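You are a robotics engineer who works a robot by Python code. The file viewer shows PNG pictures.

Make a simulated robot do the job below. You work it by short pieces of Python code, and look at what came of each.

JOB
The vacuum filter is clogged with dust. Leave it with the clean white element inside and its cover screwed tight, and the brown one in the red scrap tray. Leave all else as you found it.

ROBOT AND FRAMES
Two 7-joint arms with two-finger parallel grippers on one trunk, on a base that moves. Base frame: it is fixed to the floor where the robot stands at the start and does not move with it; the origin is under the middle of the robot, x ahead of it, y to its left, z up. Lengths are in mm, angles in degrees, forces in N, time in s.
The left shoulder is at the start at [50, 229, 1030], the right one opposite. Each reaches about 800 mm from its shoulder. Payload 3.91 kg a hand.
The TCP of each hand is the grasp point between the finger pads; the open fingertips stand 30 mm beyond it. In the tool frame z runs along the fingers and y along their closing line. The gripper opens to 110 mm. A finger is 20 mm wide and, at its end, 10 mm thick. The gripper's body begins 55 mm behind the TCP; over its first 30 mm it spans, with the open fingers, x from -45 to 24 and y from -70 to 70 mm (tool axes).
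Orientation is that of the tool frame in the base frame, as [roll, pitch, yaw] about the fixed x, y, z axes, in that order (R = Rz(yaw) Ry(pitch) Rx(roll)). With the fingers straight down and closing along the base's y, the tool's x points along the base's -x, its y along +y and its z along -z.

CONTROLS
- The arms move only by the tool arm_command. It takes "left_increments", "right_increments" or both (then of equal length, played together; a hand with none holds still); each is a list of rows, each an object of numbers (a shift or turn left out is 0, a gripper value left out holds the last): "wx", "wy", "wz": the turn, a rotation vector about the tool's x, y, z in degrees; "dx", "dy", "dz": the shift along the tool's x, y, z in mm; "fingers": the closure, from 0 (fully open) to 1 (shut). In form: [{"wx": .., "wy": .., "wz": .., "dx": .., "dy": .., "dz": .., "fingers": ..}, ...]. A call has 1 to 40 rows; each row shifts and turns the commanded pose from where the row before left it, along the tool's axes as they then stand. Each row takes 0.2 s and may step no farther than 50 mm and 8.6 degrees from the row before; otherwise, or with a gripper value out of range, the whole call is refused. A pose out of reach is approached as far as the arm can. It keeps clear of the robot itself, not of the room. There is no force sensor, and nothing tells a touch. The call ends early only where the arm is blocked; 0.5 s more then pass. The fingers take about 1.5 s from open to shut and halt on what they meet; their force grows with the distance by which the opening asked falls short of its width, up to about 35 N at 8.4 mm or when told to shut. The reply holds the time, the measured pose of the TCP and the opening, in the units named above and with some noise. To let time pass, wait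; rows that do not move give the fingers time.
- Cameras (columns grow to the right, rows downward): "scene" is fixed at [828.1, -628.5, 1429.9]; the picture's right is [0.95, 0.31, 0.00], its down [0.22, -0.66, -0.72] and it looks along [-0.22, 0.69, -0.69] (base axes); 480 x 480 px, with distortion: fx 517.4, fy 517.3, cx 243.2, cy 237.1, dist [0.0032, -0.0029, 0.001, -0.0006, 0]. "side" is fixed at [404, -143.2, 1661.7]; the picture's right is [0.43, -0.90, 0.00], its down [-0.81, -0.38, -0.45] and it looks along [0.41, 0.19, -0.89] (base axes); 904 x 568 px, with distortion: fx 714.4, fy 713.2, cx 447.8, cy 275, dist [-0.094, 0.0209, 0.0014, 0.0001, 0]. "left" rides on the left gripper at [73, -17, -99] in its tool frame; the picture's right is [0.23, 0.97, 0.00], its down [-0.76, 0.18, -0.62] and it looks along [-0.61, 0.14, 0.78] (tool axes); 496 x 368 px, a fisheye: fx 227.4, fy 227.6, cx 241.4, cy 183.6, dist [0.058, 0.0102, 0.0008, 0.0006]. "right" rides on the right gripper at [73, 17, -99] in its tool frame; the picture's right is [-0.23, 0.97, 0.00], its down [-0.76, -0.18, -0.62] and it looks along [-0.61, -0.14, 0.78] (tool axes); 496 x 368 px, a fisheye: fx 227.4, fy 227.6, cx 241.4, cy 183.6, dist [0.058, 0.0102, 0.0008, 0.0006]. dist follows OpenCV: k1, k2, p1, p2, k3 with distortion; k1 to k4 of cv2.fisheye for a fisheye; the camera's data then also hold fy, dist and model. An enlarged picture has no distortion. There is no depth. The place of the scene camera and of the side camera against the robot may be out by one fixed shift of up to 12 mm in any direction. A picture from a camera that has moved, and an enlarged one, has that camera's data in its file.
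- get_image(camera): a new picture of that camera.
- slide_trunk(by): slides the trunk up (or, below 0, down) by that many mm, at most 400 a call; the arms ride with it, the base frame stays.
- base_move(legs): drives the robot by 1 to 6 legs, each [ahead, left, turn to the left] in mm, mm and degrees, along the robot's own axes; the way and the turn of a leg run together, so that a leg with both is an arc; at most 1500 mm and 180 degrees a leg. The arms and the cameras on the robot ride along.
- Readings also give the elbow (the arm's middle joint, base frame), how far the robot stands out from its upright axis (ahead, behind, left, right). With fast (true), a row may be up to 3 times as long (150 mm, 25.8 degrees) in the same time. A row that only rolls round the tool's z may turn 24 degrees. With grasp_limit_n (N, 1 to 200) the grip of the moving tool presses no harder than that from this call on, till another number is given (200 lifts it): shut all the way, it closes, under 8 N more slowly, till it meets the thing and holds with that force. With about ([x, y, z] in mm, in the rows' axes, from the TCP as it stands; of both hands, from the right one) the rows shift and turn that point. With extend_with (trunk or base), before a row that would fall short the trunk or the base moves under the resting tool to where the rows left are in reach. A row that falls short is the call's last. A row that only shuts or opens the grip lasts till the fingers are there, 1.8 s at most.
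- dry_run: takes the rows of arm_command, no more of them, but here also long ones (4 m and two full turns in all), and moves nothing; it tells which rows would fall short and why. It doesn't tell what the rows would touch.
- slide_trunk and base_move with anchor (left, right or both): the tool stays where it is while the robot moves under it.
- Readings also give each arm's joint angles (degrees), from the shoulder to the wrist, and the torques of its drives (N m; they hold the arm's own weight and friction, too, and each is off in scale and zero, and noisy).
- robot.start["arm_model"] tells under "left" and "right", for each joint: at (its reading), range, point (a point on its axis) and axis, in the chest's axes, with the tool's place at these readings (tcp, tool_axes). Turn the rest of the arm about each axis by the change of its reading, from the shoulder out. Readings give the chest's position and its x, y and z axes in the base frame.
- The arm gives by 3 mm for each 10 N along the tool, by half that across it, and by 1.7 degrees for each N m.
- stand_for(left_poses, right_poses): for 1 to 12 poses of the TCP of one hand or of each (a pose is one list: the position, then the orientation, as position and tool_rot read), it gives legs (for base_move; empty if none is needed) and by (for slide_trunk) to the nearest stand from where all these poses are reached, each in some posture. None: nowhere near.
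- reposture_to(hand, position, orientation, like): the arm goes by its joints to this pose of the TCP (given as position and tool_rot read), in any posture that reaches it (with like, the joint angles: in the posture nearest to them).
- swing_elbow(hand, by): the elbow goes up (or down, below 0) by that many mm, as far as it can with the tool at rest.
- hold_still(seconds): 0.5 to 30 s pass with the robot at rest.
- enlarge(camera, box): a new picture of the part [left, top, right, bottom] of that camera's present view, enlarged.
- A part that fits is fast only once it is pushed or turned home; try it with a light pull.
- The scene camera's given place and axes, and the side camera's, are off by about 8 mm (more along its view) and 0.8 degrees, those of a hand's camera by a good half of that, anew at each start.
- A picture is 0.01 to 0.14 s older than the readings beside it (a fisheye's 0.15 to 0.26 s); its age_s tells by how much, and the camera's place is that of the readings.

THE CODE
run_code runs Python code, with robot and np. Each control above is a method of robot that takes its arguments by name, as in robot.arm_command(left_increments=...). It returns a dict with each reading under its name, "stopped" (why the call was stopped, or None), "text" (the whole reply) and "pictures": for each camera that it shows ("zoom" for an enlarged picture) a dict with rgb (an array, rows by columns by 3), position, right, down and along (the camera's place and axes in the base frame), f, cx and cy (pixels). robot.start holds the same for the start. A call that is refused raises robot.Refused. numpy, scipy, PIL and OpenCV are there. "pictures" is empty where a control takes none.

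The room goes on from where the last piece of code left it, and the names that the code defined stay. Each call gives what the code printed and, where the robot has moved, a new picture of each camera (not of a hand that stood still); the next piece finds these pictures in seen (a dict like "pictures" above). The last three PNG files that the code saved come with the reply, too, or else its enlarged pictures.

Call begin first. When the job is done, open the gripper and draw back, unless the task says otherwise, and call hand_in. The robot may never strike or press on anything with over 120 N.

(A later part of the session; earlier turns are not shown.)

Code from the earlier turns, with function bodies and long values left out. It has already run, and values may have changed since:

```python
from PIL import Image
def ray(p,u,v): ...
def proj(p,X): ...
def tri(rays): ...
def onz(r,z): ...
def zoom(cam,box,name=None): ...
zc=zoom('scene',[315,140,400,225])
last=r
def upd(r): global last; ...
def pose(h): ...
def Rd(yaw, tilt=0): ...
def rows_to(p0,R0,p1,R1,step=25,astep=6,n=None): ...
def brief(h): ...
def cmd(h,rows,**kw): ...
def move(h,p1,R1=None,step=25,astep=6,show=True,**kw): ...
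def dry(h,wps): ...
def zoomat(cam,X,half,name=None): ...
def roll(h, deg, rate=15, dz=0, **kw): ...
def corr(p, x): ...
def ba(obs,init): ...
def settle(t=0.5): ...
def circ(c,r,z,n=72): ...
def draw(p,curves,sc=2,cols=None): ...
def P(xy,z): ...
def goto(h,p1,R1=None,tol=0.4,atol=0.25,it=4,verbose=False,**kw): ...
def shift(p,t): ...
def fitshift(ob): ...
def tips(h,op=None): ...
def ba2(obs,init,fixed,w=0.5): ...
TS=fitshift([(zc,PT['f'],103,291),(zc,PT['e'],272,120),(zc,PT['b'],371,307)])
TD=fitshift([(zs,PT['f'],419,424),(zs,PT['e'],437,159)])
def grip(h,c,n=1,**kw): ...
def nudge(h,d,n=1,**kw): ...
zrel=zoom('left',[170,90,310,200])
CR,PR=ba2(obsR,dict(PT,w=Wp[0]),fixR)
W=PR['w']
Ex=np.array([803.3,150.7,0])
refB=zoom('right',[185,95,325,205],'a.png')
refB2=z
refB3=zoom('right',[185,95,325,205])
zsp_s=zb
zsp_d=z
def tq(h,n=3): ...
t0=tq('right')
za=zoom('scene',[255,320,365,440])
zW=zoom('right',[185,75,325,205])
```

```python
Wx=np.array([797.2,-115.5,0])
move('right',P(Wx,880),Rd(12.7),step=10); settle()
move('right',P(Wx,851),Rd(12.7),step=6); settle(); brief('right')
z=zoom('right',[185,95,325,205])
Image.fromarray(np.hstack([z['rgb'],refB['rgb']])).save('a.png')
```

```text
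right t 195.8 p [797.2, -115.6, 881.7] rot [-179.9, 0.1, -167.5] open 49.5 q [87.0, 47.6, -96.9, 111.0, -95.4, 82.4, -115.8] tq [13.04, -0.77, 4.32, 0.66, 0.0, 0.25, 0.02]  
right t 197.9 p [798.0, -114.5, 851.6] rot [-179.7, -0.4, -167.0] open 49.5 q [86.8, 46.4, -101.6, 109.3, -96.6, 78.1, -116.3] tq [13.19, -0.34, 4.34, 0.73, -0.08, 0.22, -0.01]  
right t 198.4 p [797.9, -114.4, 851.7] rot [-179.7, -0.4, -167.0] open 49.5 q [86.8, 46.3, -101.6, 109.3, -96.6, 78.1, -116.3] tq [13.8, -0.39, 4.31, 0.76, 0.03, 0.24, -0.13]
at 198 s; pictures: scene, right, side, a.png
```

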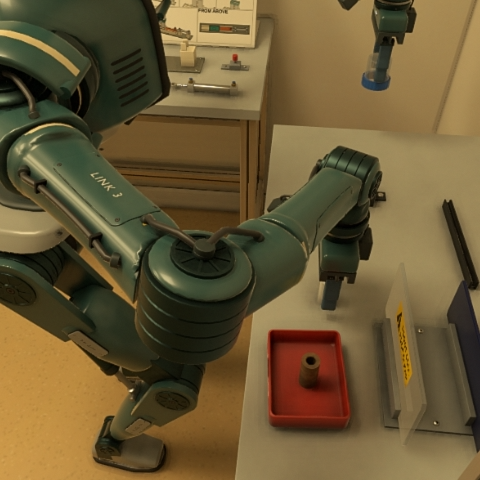

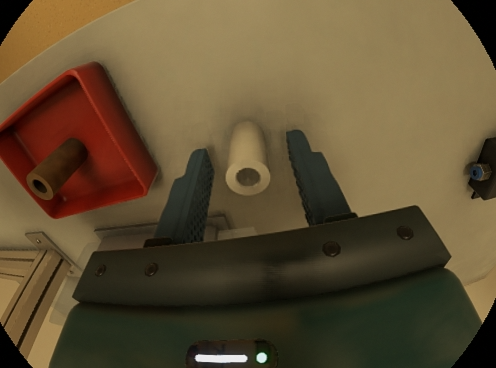

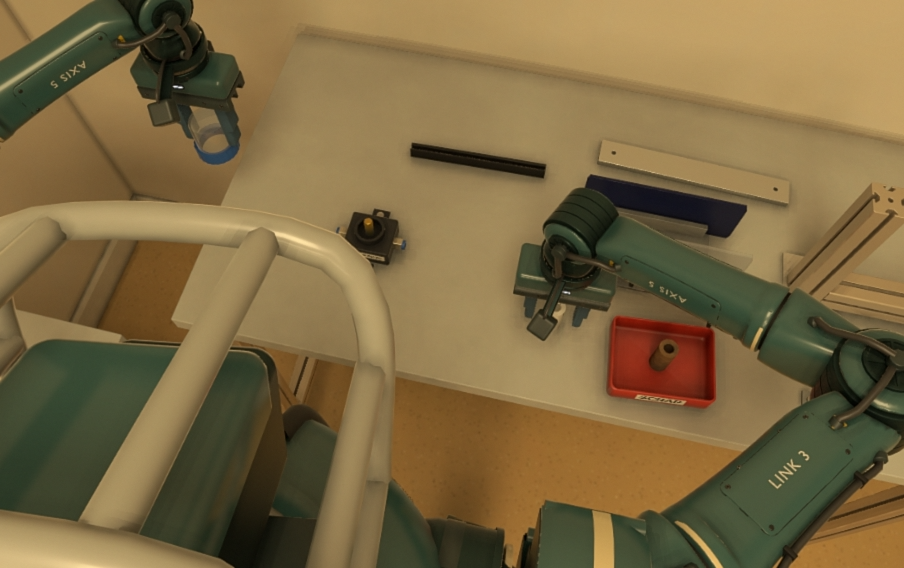

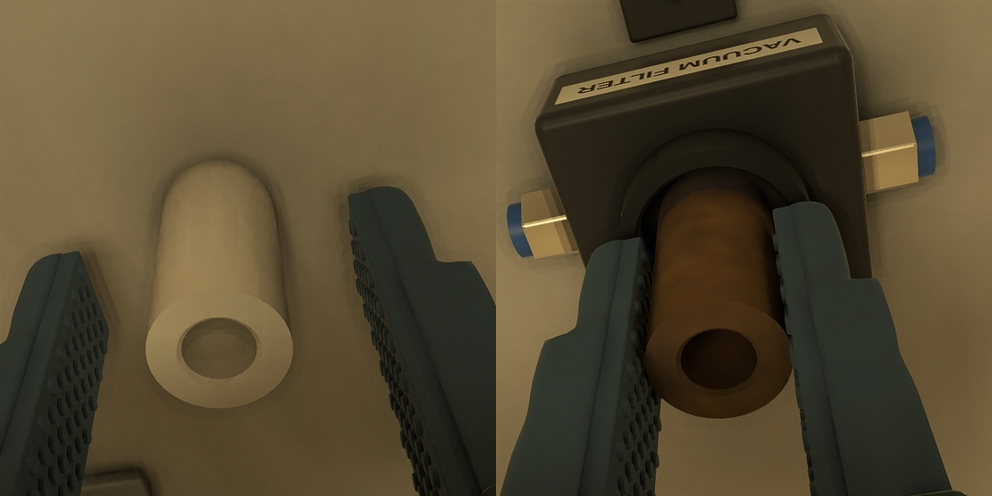

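```python
nudge('right',[-0.9,-0.6,-0.6]); settle()
z0=zoom('right',[185,95,325,205])
grip('right',1.0,grasp_limit_n=16); settle(); brief('right')
z1=zoom('right',[185,95,325,205]); pW=pose('right')
nudge('right',[0,0,20],n=4)
z2=zoom('right',[185,95,325,205])
Image.fromarray(np.vstack([np.hstack([z0['rgb'],z1['rgb']]),np.hstack([z2['rgb'],refB2['rgb']])])).save('a.png')
```

```text
right t 198.8 p [797.5, -116.0, 849.4] rot [-179.7, -0.3, -167.1] open 49.5 q [86.7, 46.6, -101.6, 109.5, -96.8, 78.0, -116.3] tq [13.36, -0.07, 4.34, 1.14, -0.05, 0.18, -0.09]  
right t 201.2 p [797.4, -115.9, 849.3] rot [-179.8, -0.4, -167.1] open 23.2 q [86.7, 46.6, -101.6, 109.5, -96.8, 78.0, -116.3] tq [13.79, -0.58, 4.42, 1.15, 0.04, 0.26, -0.06]  
right t 201.7 p [797.4, -115.9, 849.3] rot [-179.8, -0.4, -167.1] open 23.2 q [86.7, 46.6, -101.6, 109.5, -96.8, 78.0, -116.3] tq [13.65, -0.44, 4.28, 0.71, 0.09, 0.25, -0.12]  
right t 202.9 p [797.1, -115.6, 870.4] rot [-179.8, -0.4, -167.1] open 23.2 q [88.5, 47.0, -100.3, 110.4, -94.7, 80.2, -116.2] tq [14.04, -0.98, 4.45, 0.73, 0.17, 0.36, -0.06]  
Traceback (most recent call last):
  File "code36", line 8, in <module>
    Image.fromarray(np.vstack([np.hstack([z0['rgb'],z1['rgb']]),np.hstack([z2['rgb'],refB2['rgb']])])).save('a.png')
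                                                                ~~~~~~~~~^^^^^^^^^^^^^^^^^^^^^^^^^^
ValueError: all the input array dimensions except for the concatenation axis must match exactly, but along dimension 0, the array at index 0 has size 496 and the array at index 1 has size 480
at 203 s; pictures: scene, right, side, 317_zoom.png, 320_zoom.png, 322_zoom.png
```

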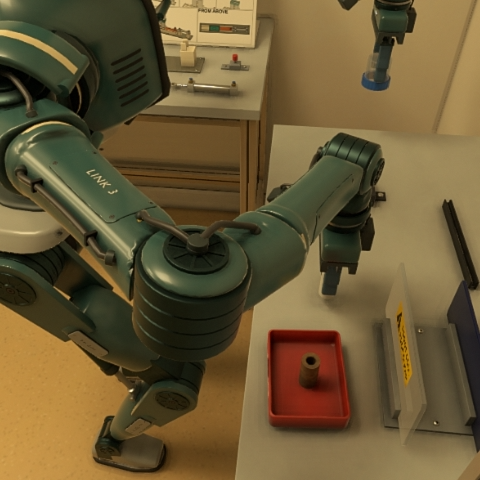

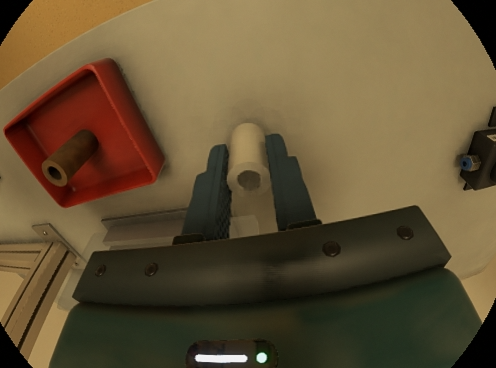

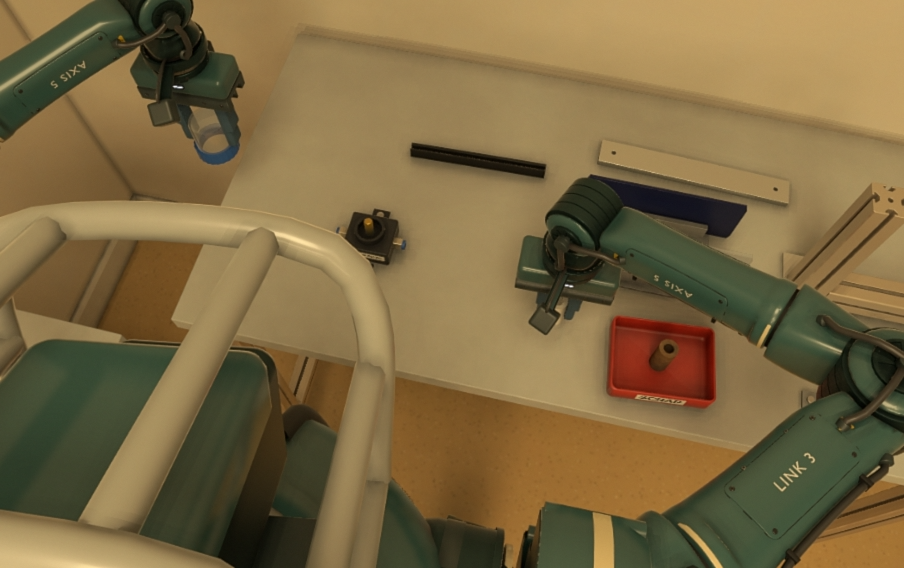

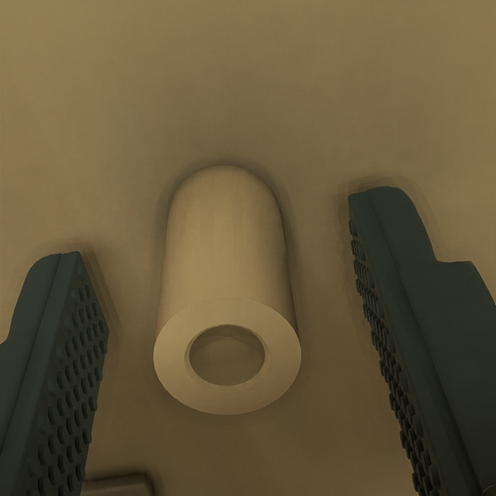

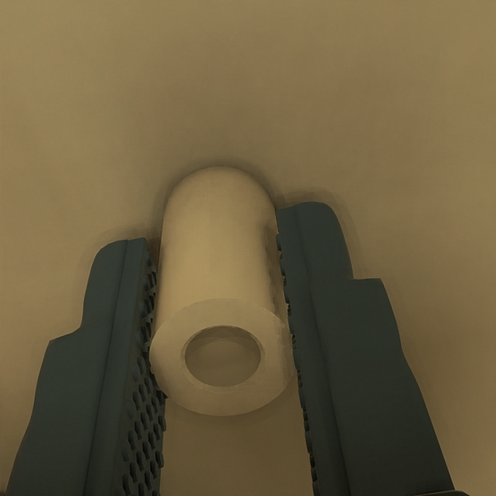

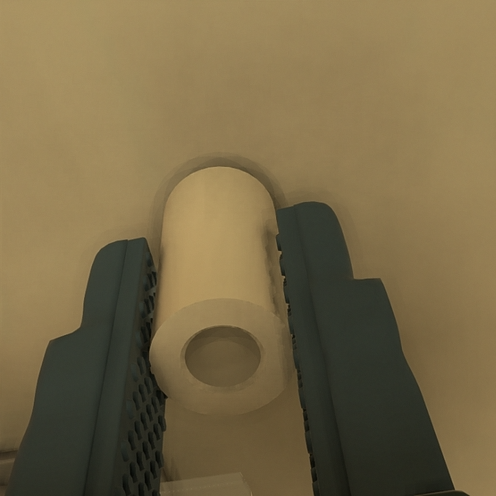

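```python
nudge('right',[0,0,70],n=5)
move('right',P(Ex,940),Rd(12.6),step=20); settle()
goto('right',P(Ex,935),Rd(12.6),tol=1.0,atol=0.35,it=2)
move('right',P(Ex,914),Rd(12.6),step=5); settle(); brief('right')
# spigot axis in the fixed cameras
Sp,e=tri([ray(shift(zsp_s,TS),733-480,122),ray(shift(zsp_d,TD),418,198)]); print('spigot top',Sp,e)
def align_pics():
    a=zoom('scene',[335,140,390,200]); b=zoom('side',[345,195,395,245]); c=zoom('right',[185,95,325,205])
    ax=[np.array([[Sp[0],Sp[1],zz_] for zz_ in np.arange(825,900,2.)]),circ(Sp,12,last['right_position'][2]-52),circ(Sp,12,last['right_position'][2]-32)]
    Image.fromarray(draw(shift(a,TS),ax)).save('a.png'); Image.fromarray(draw(shift(b,TD),ax,sc=1)).save('b.png')
    Image.fromarray(np.hstack([c['rgb'],refB3['rgb']])).save('c.png')
    return a,b,c
A=align_pics()
```

```text
right t 204.2 p [797.8, -116.1, 938.7] rot [-179.8, -0.4, -167.1] open 23.2 q [94.9, 48.0, -95.2, 111.7, -87.3, 87.8, -116.7] tq [13.48, -1.4, 4.36, 0.29, -0.04, 0.29, 0.01]  
right t 207.5 p [802.3, 150.7, 941.0] rot [180.0, 0.3, -167.6] open 23.2 q [92.5, -1.3, -92.4, 67.9, -87.0, 88.6, -110.6] tq [16.51, -0.21, 4.18, 0.56, -0.06, 0.23, -0.09]  
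right t 210.0 p [802.6, 152.5, 935.2] rot [180.0, 0.0, -167.3] open 23.2 q [91.9, -1.7, -92.7, 66.9, -87.2, 88.3, -111.4] tq [17.14, -0.51, 3.99, 0.09, 0.0, 0.27, -0.07]  
right t 211.4 p [803.5, 150.8, 915.8] rot [180.0, 0.0, -167.3] open 23.2 q [90.1, -1.6, -93.9, 67.0, -88.4, 86.5, -111.5] tq [16.73, -1.14, 4.15, 0.34, 0.02, 0.28, -0.05]  
right t 211.9 p [803.4, 150.9, 915.8] rot [180.0, 0.0, -167.3] open 23.2 q [90.1, -1.6, -93.9, 67.0, -88.4, 86.5, -111.5] tq [17.5, -0.63, 4.38, 0.58, 0.05, 0.25, -0.1]  
spigot top [803.24399425 151.27120166 859.09600513] [np.float64(0.18392601786208682), np.float64(0.18392601786210977)]
at 212 s; pictures: scene, right, side, a.png, b.png, c.png
```

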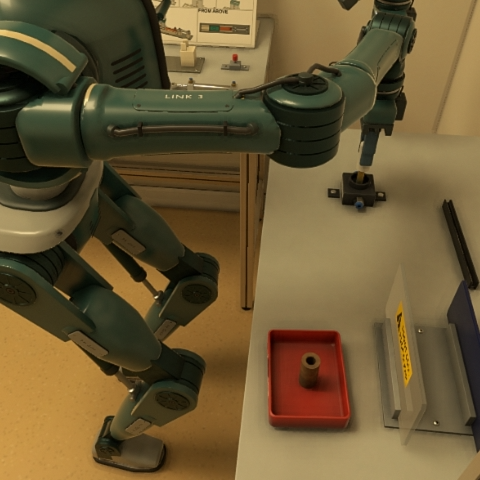

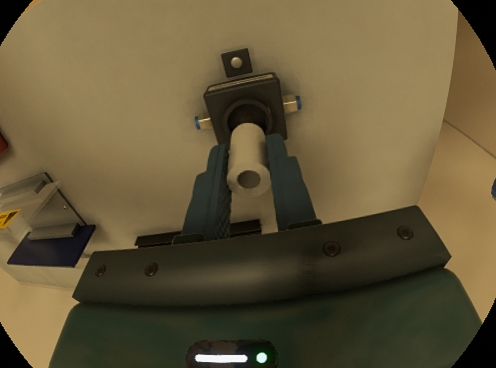

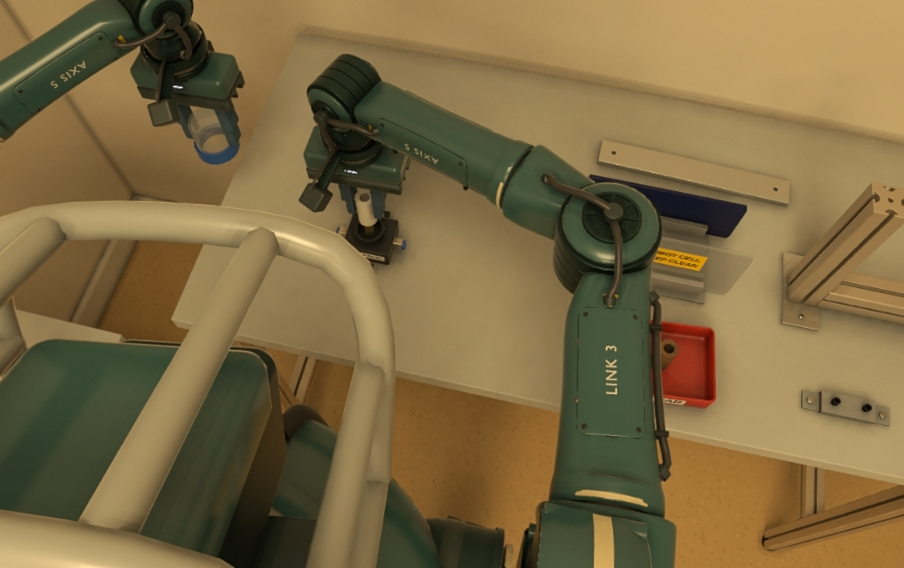

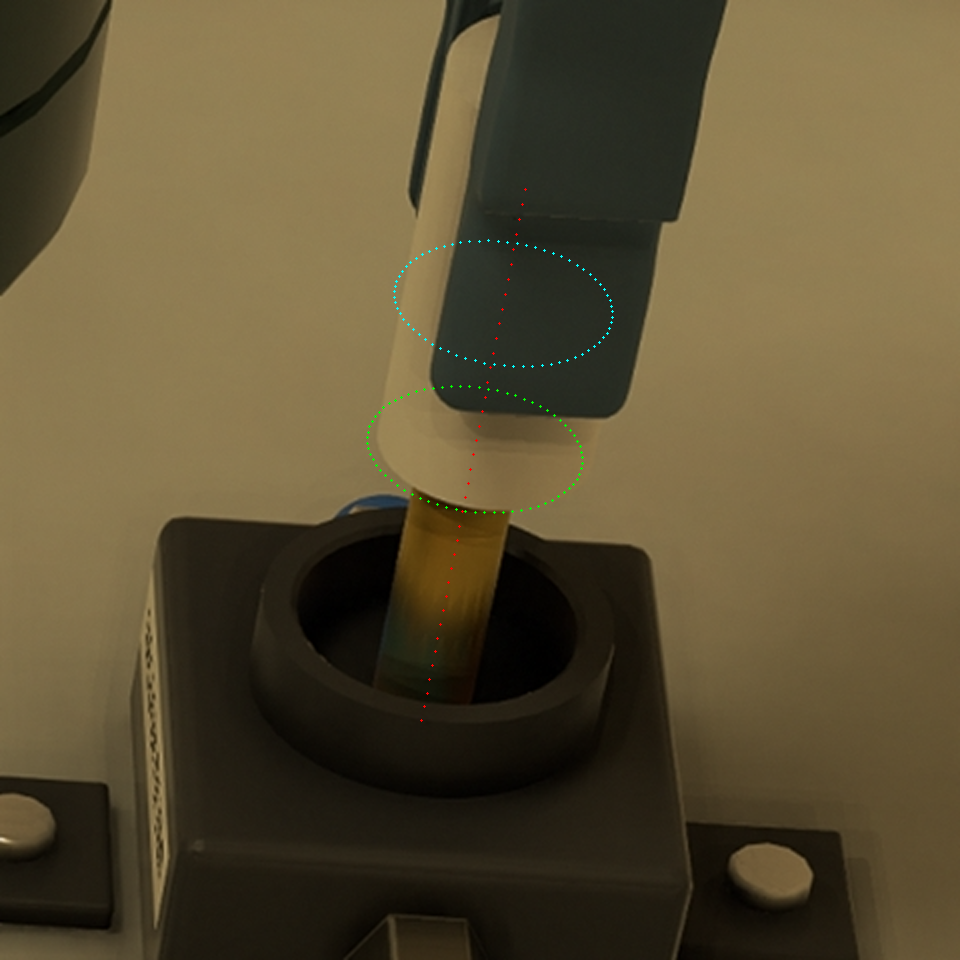

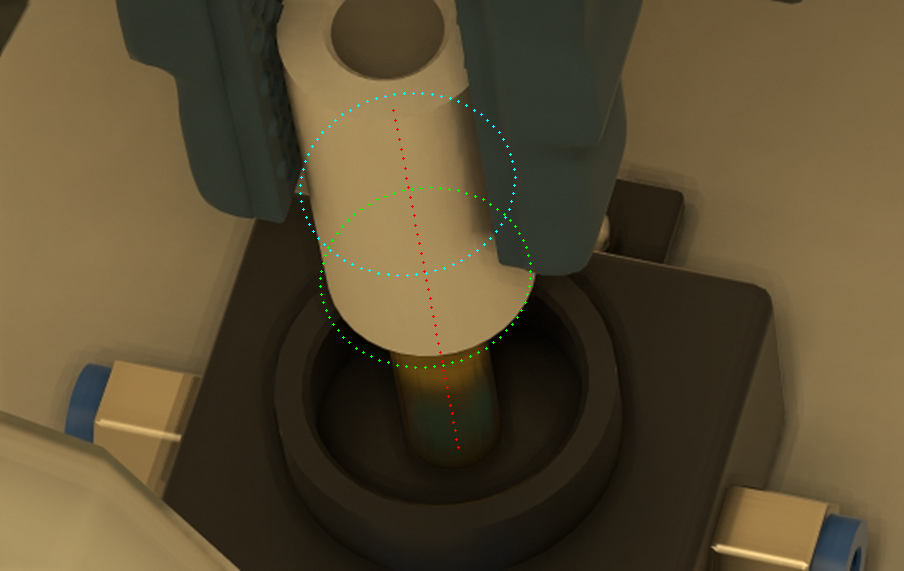

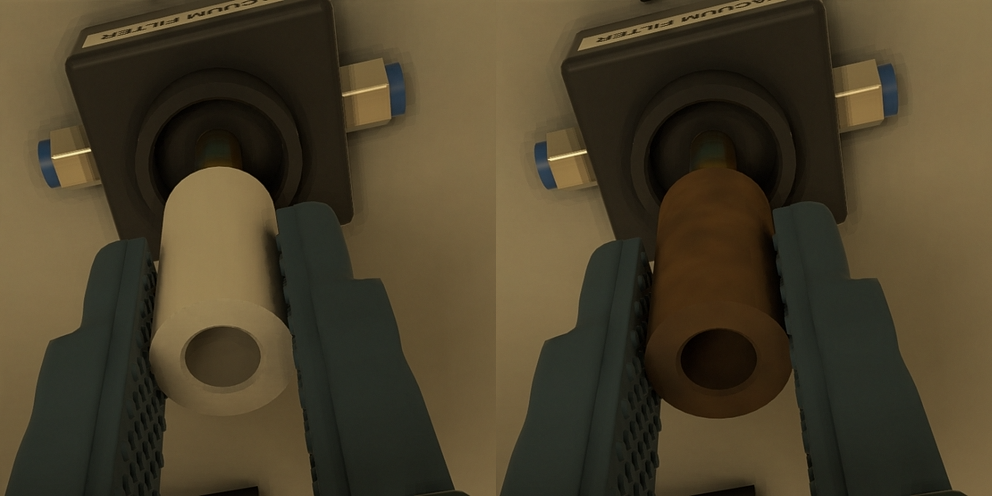

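```python
t0=tq('right'); 
nudge('right',[-0.9,0,-2])
for i in range(5):
    nudge('right',[0,0,-2.5],n=2); t=tq('right',2); print('   ',(t-t0).round(2),last['right_position'])
    if (t-t0)[0]<-2.0: break
A=align_pics()
```

```text
right t 213.9 p [803.5, 151.3, 913.8] rot [180.0, 0.0, -167.3] open 23.2 q [89.9, -1.5, -94.0, 67.3, -88.5, 86.3, -111.2] tq [16.82, -0.12, 4.08, 0.14, -0.04, 0.18, -0.09]  
right t 214.7 p [804.0, 150.6, 909.2] rot [180.0, 0.0, -167.3] open 23.2 q [89.6, -1.6, -94.2, 67.0, -88.7, 86.0, -111.4] tq [16.42, -0.53, 4.02, 0.1, -0.08, 0.18, -0.08]  
    [ 0.16  0.13  0.18 -0.09  0.02  0.04 -0.04] [804.1, 150.4, 909.2]
right t 216.3 p [804.2, 149.7, 908.4] rot [180.0, 0.0, -167.3] open 23.2 q [89.5, -1.5, -94.3, 67.1, -88.8, 85.9, -111.3] tq [16.75, -1.15, 4.02, 0.29, 0.03, 0.23, -0.1]  
    [ 0.21 -0.17  0.11 -0.3   0.06  0.01 -0.04] [804.0, 149.8, 908.5]
right t 218.0 p [802.4, 150.0, 905.2] rot [-179.8, -0.1, -167.3] open 23.2 q [89.2, -1.9, -94.4, 66.5, -88.8, 85.9, -111.6] tq [17.01, -1.16, 4.3, -0.21, -0.2, -0.01, -0.14]  
    [ 0.44  0.12 -0.16 -0.11 -0.1  -0.06 -0.03] [802.2, 149.9, 905.0]
right t 219.6 p [804.0, 151.7, 903.5] rot [179.9, -0.1, -167.3] open 23.2 q [89.0, -1.5, -94.6, 67.1, -89.1, 85.4, -111.3] tq [16.23, -0.38, 3.98, 0.66, -0.16, 0.31, -0.07]  
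    [ 0.05  0.32 -0.26 -0.1  -0.02  0.13 -0.04] [804.0, 151.6, 903.4]
right t 221.1 p [802.0, 148.3, 900.3] rot [179.8, -0.2, -167.3] open 23.2 q [88.7, -1.4, -94.7, 67.2, -89.2, 85.1, -111.3] tq [16.08, 0.57, 3.72, 0.31, -0.27, 0.41, -0.05]  
    [-0.51  1.07 -0.67 -0.27 -0.34  0.29 -0.06] [802.1, 148.2, 900.2]
at 222 s; pictures: scene, right, side, a.png, b.png, c.png
```

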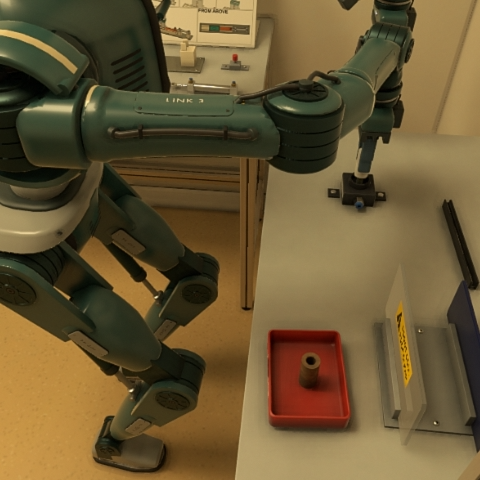

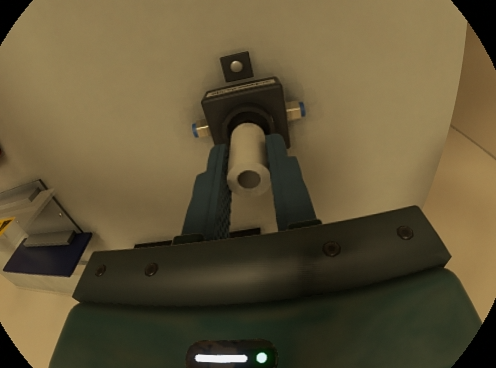

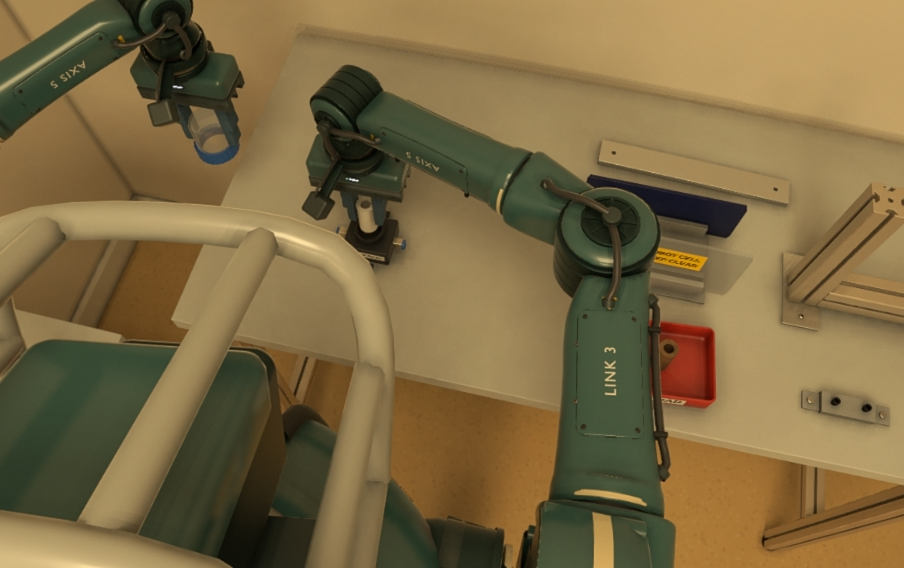

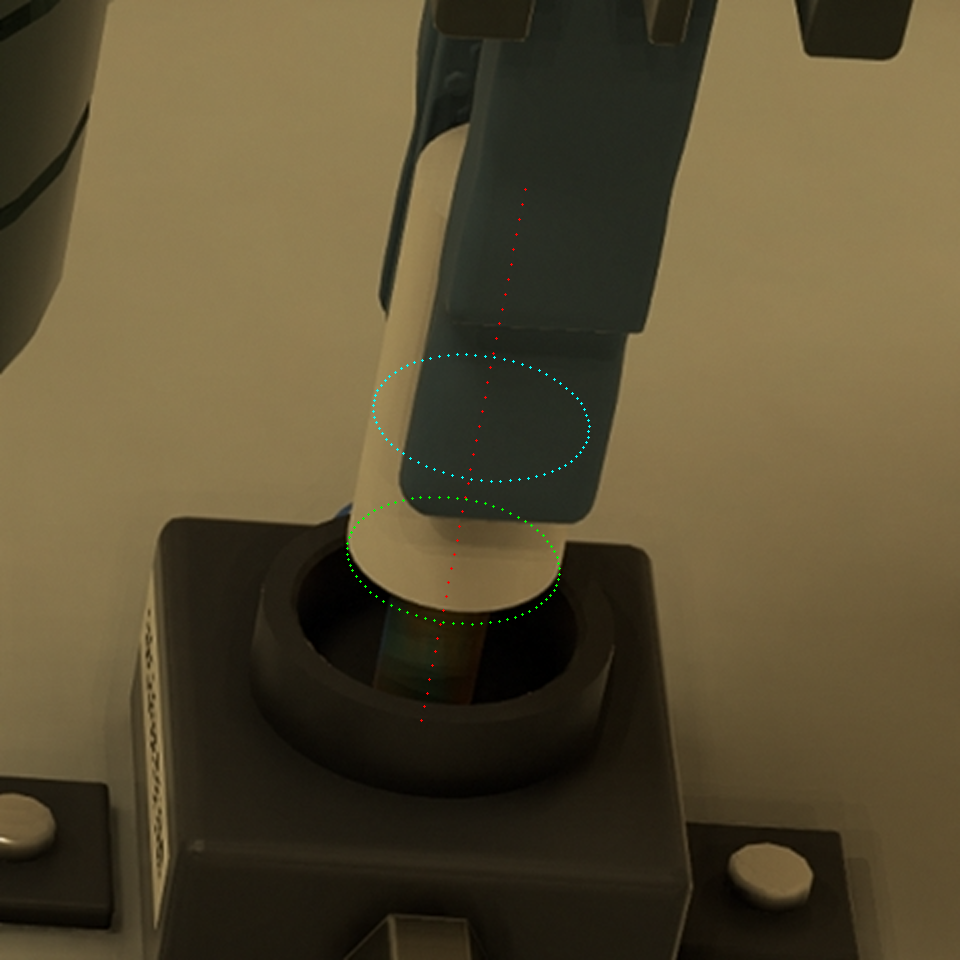

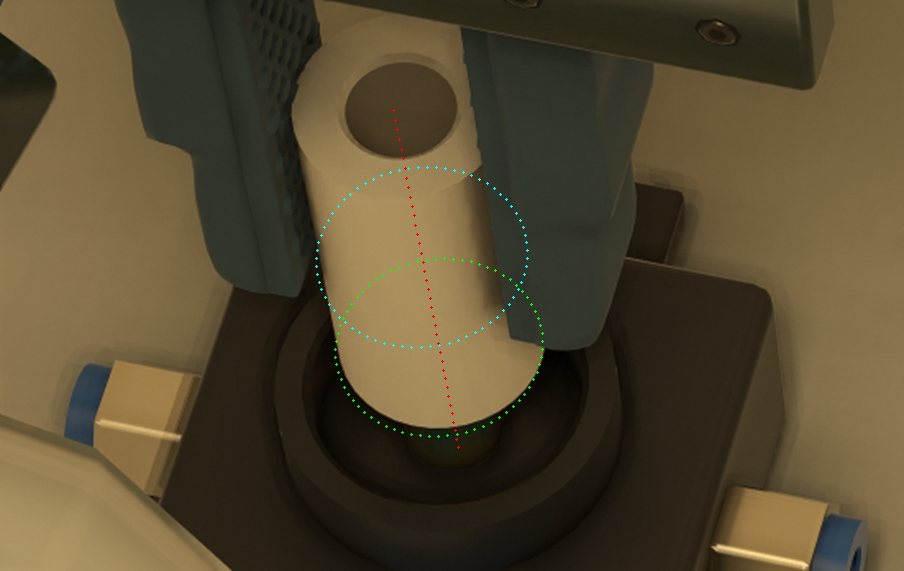

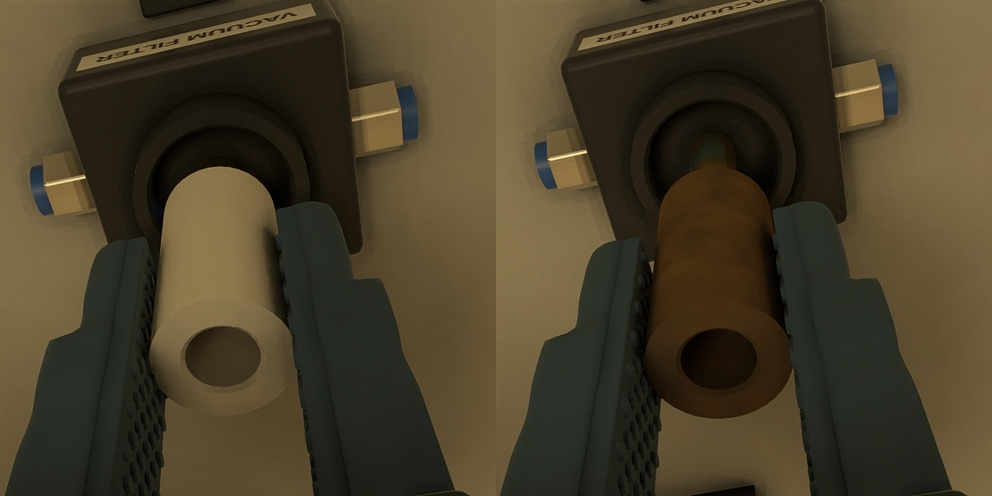

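```python
nudge('right',[0.3,0.6,-3],n=2)
for i in range(10):
    dz=-3.5 if last['right_position'][2]>886 else -1.5
    nudge('right',[0,0,dz],n=2); t=tq('right',2); print('   ',(t-t0).round(2),last['right_position'])
    if (t-t0)[0]<-2.5: break
c=zoom('right',[185,95,325,205])
Image.fromarray(np.hstack([c['rgb'],refB['rgb']])).save('c.png')
```

```text
right t 223.0 p [802.8, 151.1, 896.7] rot [-179.9, -0.1, -167.4] open 23.2 q [88.4, -1.8, -95.0, 66.6, -89.5, 85.0, -111.4] tq [16.96, -0.42, 3.98, 1.01, -0.08, 0.13, -0.06]  
right t 224.2 p [803.3, 151.1, 894.7] rot [-179.8, -0.1, -167.4] open 23.2 q [88.2, -2.0, -95.1, 66.5, -89.6, 84.9, -111.4] tq [17.56, -2.19, 4.47, 0.71, 0.09, -0.11, -0.05]  
    [-0.07 -1.42  0.15  0.11  0.14 -0.48  0.01] [803.2, 151.2, 894.7]
right t 225.9 p [802.3, 152.5, 891.2] rot [-179.8, 0.1, -167.4] open 23.2 q [87.9, -2.0, -95.4, 66.6, -90.0, 84.5, -111.2] tq [15.5, -2.33, 4.74, 1.33, 0.31, -0.19, -0.04]  
    [-0.31 -1.45  0.44  0.48  0.45 -0.39 -0.04] [802.2, 152.4, 891.0]
right t 227.6 p [802.9, 151.3, 887.2] rot [-179.8, 0.0, -167.4] open 23.2 q [87.6, -2.1, -95.6, 66.3, -90.1, 84.2, -111.4] tq [16.32, -2.32, 4.39, 0.63, 0.14, -0.3, -0.04]  
    [-0.2  -1.6   0.51  0.36  0.28 -0.5  -0.  ] [802.9, 151.3, 887.0]
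right t 229.3 p [802.5, 152.2, 885.5] rot [-179.8, 0.0, -167.4] open 23.2 q [87.2, -2.2, -95.8, 66.1, -90.3, 83.9, -111.5] tq [16.35, -2.6, 4.43, 0.46, 0.12, -0.27, -0.01]  
    [-0.05 -1.6   0.32  0.17  0.24 -0.56  0.  ] [802.5, 152.2, 885.3]
right t 231.0 p [803.3, 151.7, 882.8] rot [-179.8, 0.0, -167.4] open 23.2 q [87.1, -2.2, -95.9, 66.1, -90.4, 83.8, -111.5] tq [16.04, -2.58, 4.53, 0.5, 0.15, -0.24, -0.05]  
    [-0.09 -2.09  0.34  0.35  0.24 -0.57 -0.04] [803.3, 151.7, 882.6]
right t 232.6 p [803.2, 150.9, 881.9] rot [-179.9, 0.0, -167.3] open 23.2 q [87.0, -2.1, -95.9, 66.2, -90.4, 83.6, -111.5] tq [16.09, -1.32, 4.19, 0.8, 0.03, -0.09, -0.07]  
    [-0.39 -0.49 -0.18  0.27  0.05 -0.16 -0.03] [803.3, 150.9, 881.5]
right t 234.1 p [803.3, 150.6, 879.6] rot [-179.8, 0.0, -167.3] open 23.2 q [86.9, -2.2, -96.0, 66.0, -90.5, 83.5, -111.5] tq [16.45, -2.12, 4.16, 0.75, 0.08, -0.21, -0.09]  
    [-0.52 -1.44  0.34  0.3   0.2  -0.4  -0.02] [803.3, 150.6, 879.2]
right t 235.7 p [803.3, 150.5, 879.1] rot [-179.9, 0.0, -167.3] open 23.2 q [86.8, -2.1, -96.0, 66.1, -90.5, 83.4, -111.6] tq [14.33, -1.24, 3.7, 0.73, 0.05, 0.0, -0.11]  
    [-1.97 -0.81 -0.92  0.52  0.14 -0.24 -0.04] [803.3, 150.5, 879.1]
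right t 237.2 p [803.3, 150.5, 879.1] rot [180.0, 0.0, -167.3] open 23.2 q [86.8, -2.1, -96.0, 66.1, -90.5, 83.4, -111.6] tq [13.8, -1.93, 2.93, 0.07, -0.05, -0.08, -0.1]  
    [-2.84 -0.84 -1.22  0.08  0.11 -0.27 -0.02] [803.3, 150.5, 879.1]
at 238 s; pictures: scene, right, side, c.png
```

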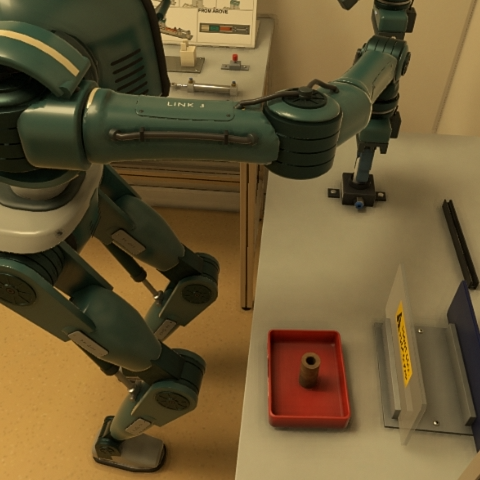

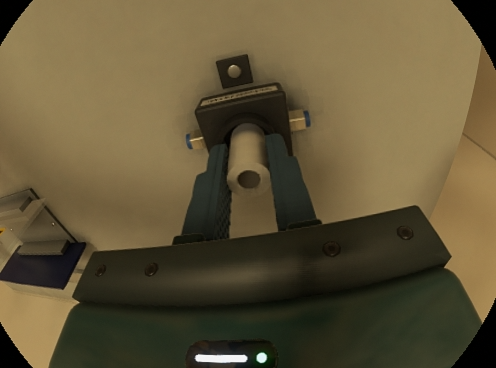

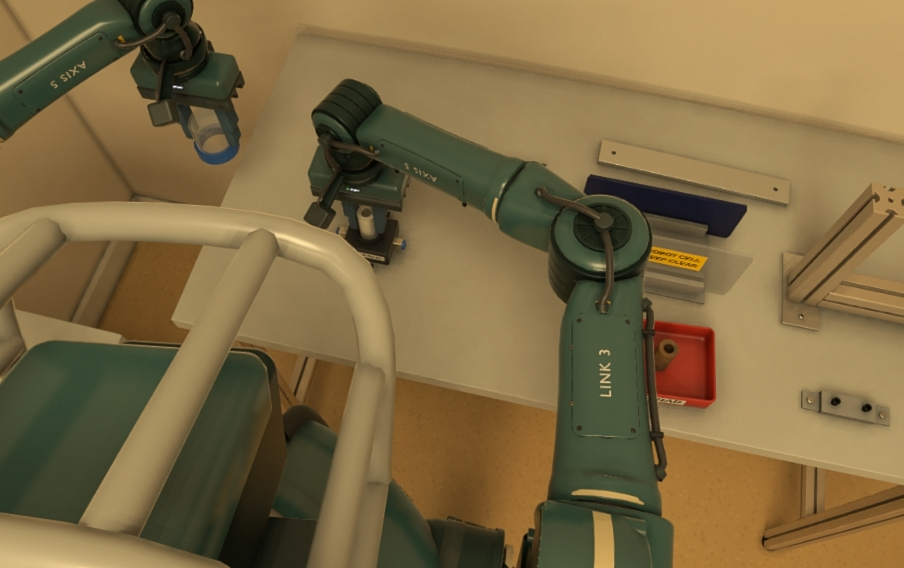

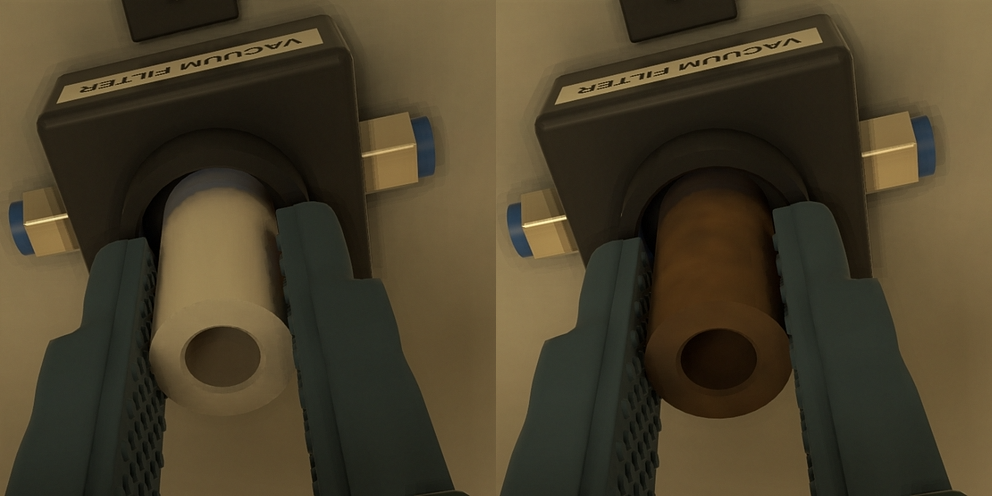

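```python
nudge('right',[0,0,1.5])
cmd('right',[dict(fingers=f) for f in (0.8,0.77,0.73,0.68,0.62,0.55)]); settle(); brief('right')
nudge('right',[0,0,85],n=7)
move('right',[800,-60,1000],Rd(12.7),step=20)
move('right',[860,-130,1130],Rd(12.7),step=25)
z=zoom('scene',[315,140,400,225]); 
Image.fromarray(np.hstack([z['rgb'],zc['rgb']])).save('a.png')
z=zoom('side',[310,180,430,300],'b.png')
```

```text
right t 238.7 p [803.5, 150.7, 879.1] rot [-179.8, -0.2, -167.4] open 23.2 q [86.8, -2.3, -96.0, 65.6, -90.4, 83.6, -111.9] tq [15.12, -2.2, 4.15, 0.41, -0.22, -0.47, -0.08]  
right t 240.7 p [802.9, 152.2, 877.7] rot [-179.7, 0.0, -167.3] open 49.9 q [86.6, -2.5, -96.2, 65.4, -90.6, 83.3, -111.9] tq [16.89, -0.61, 4.07, 0.51, 0.05, 0.16, -0.04]  
right t 242.7 p [802.5, 153.0, 961.6] rot [-179.7, 0.0, -167.3] open 49.9 q [94.3, -2.0, -91.0, 66.5, -85.6, 90.8, -111.6] tq [16.63, -0.09, 4.03, 0.33, -0.06, 0.23, -0.11]  
right t 245.3 p [798.7, -61.4, 1001.7] rot [179.6, 0.2, -167.2] open 49.9 q [99.5, 38.2, -89.4, 105.2, -81.1, 93.8, -112.6] tq [14.49, -1.43, 4.62, -0.05, 0.09, 0.21, -0.1]  
right t 247.1 p [862.1, -131.5, 1126.9] rot [-179.9, -0.4, -167.5] open 49.9 q [115.2, 40.9, -92.5, 86.5, -71.2, 105.2, -131.8] tq [14.25, -2.21, 4.15, -0.66, -0.03, 0.25, -0.02]
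at 247 s; pictures: scene, right, side, a.png, b.png
```

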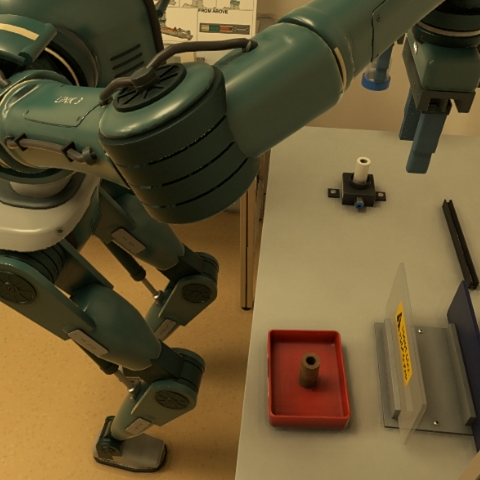

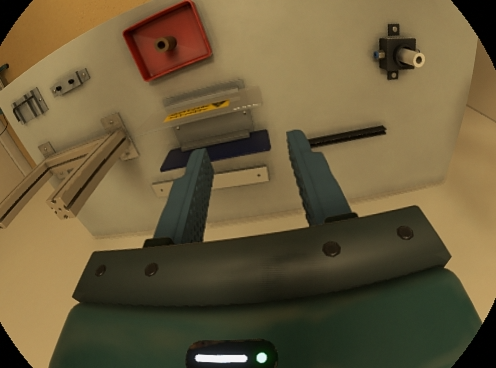

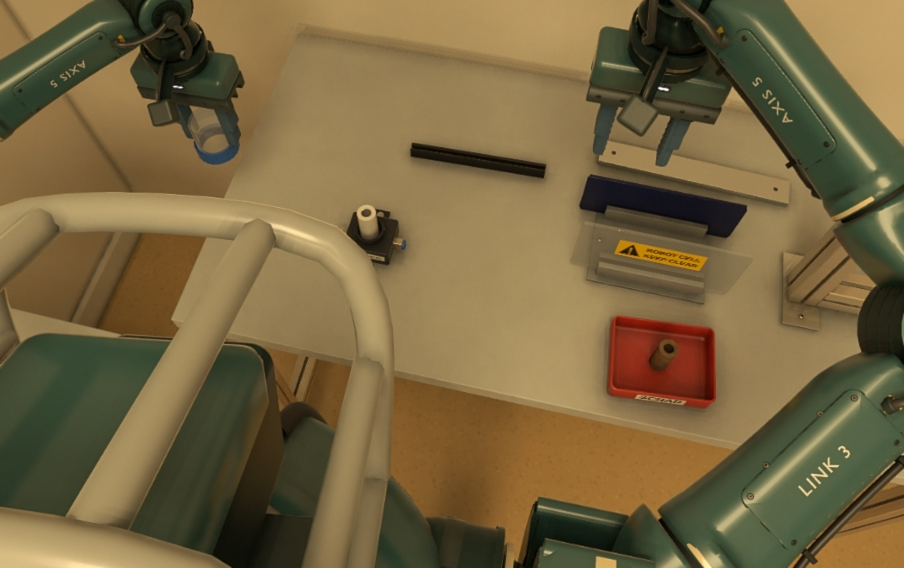

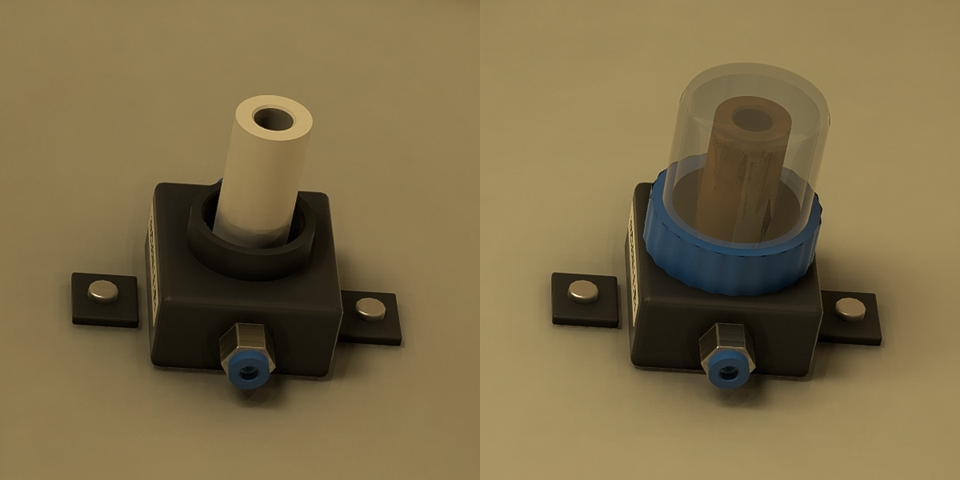

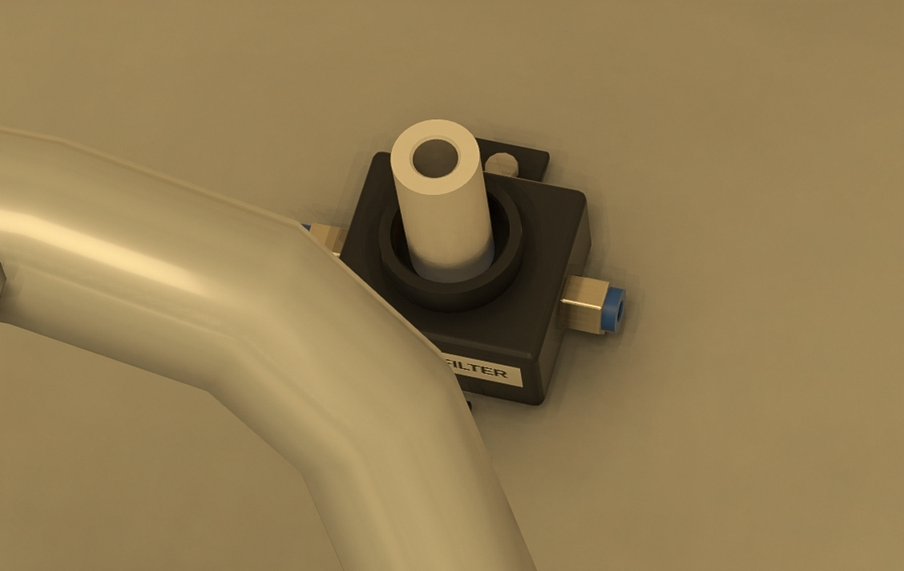

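```python
Cx=np.array([803.0,150.8,0])
roll('left',90)
move('left',P(Cx,975),Rd(102.7),step=20)
roll('left',177); settle()
goto('left',P(Cx,950),Rd(280),tol=1.0,atol=0.35,it=3,step=8)
def cover_pics():
    a=zoom('scene',[325,125,400,215]); b=zoom('side',[335,180,405,260]); c=zoom('left',[170,90,310,200])
    zb=last['left_position'][2]-887.5+837
    ax=[np.array([[Sp[0],Sp[1],zz_] for zz_ in np.arange(825,930,2.)]),circ(Sp,27,zb),circ(Sp,27,zb+16)]
    Image.fromarray(draw(shift(a,TS),ax)).save('a.png'); Image.fromarray(draw(shift(b,TD),ax,sc=1)).save('b.png')
    Image.fromarray(np.hstack([c['rgb'],zrel['rgb']])).save('c.png')
    return a,b,c
A=cover_pics()
```

```text
left t 248.6 p [790.4, 354.3, 974.0] rot [180.0, -0.4, -77.4] open 46.0 q [88.9, 47.7, -83.3, 86.5, -90.7, 95.7, -51.4] tq [13.11, 0.49, 6.79, 1.81, -0.07, -0.24, 0.07]  
left t 251.3 p [801.8, 148.6, 974.5] rot [179.9, 0.2, -77.1] open 46.0 q [89.2, 22.8, -83.5, 88.3, -91.0, 96.5, -24.4] tq [13.65, 0.21, 7.57, 1.96, -0.05, -0.23, 0.11]  
left t 254.1 p [803.5, 150.8, 975.7] rot [-179.7, -0.3, 99.6] open 46.0 q [87.8, 22.9, -82.4, 87.9, -92.1, 97.0, 151.6] tq [14.07, -0.41, 7.05, 1.83, -0.09, -0.23, 0.17]  
left t 258.6 p [804.7, 152.2, 950.9] rot [179.7, 0.2, 100.1] open 46.0 q [86.3, 23.4, -83.2, 88.6, -93.7, 95.0, 152.2] tq [14.72, -0.21, 7.23, 1.99, 0.0, -0.15, 0.09]
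at 259 s; pictures: scene, left, side, a.png, b.png, c.png
```

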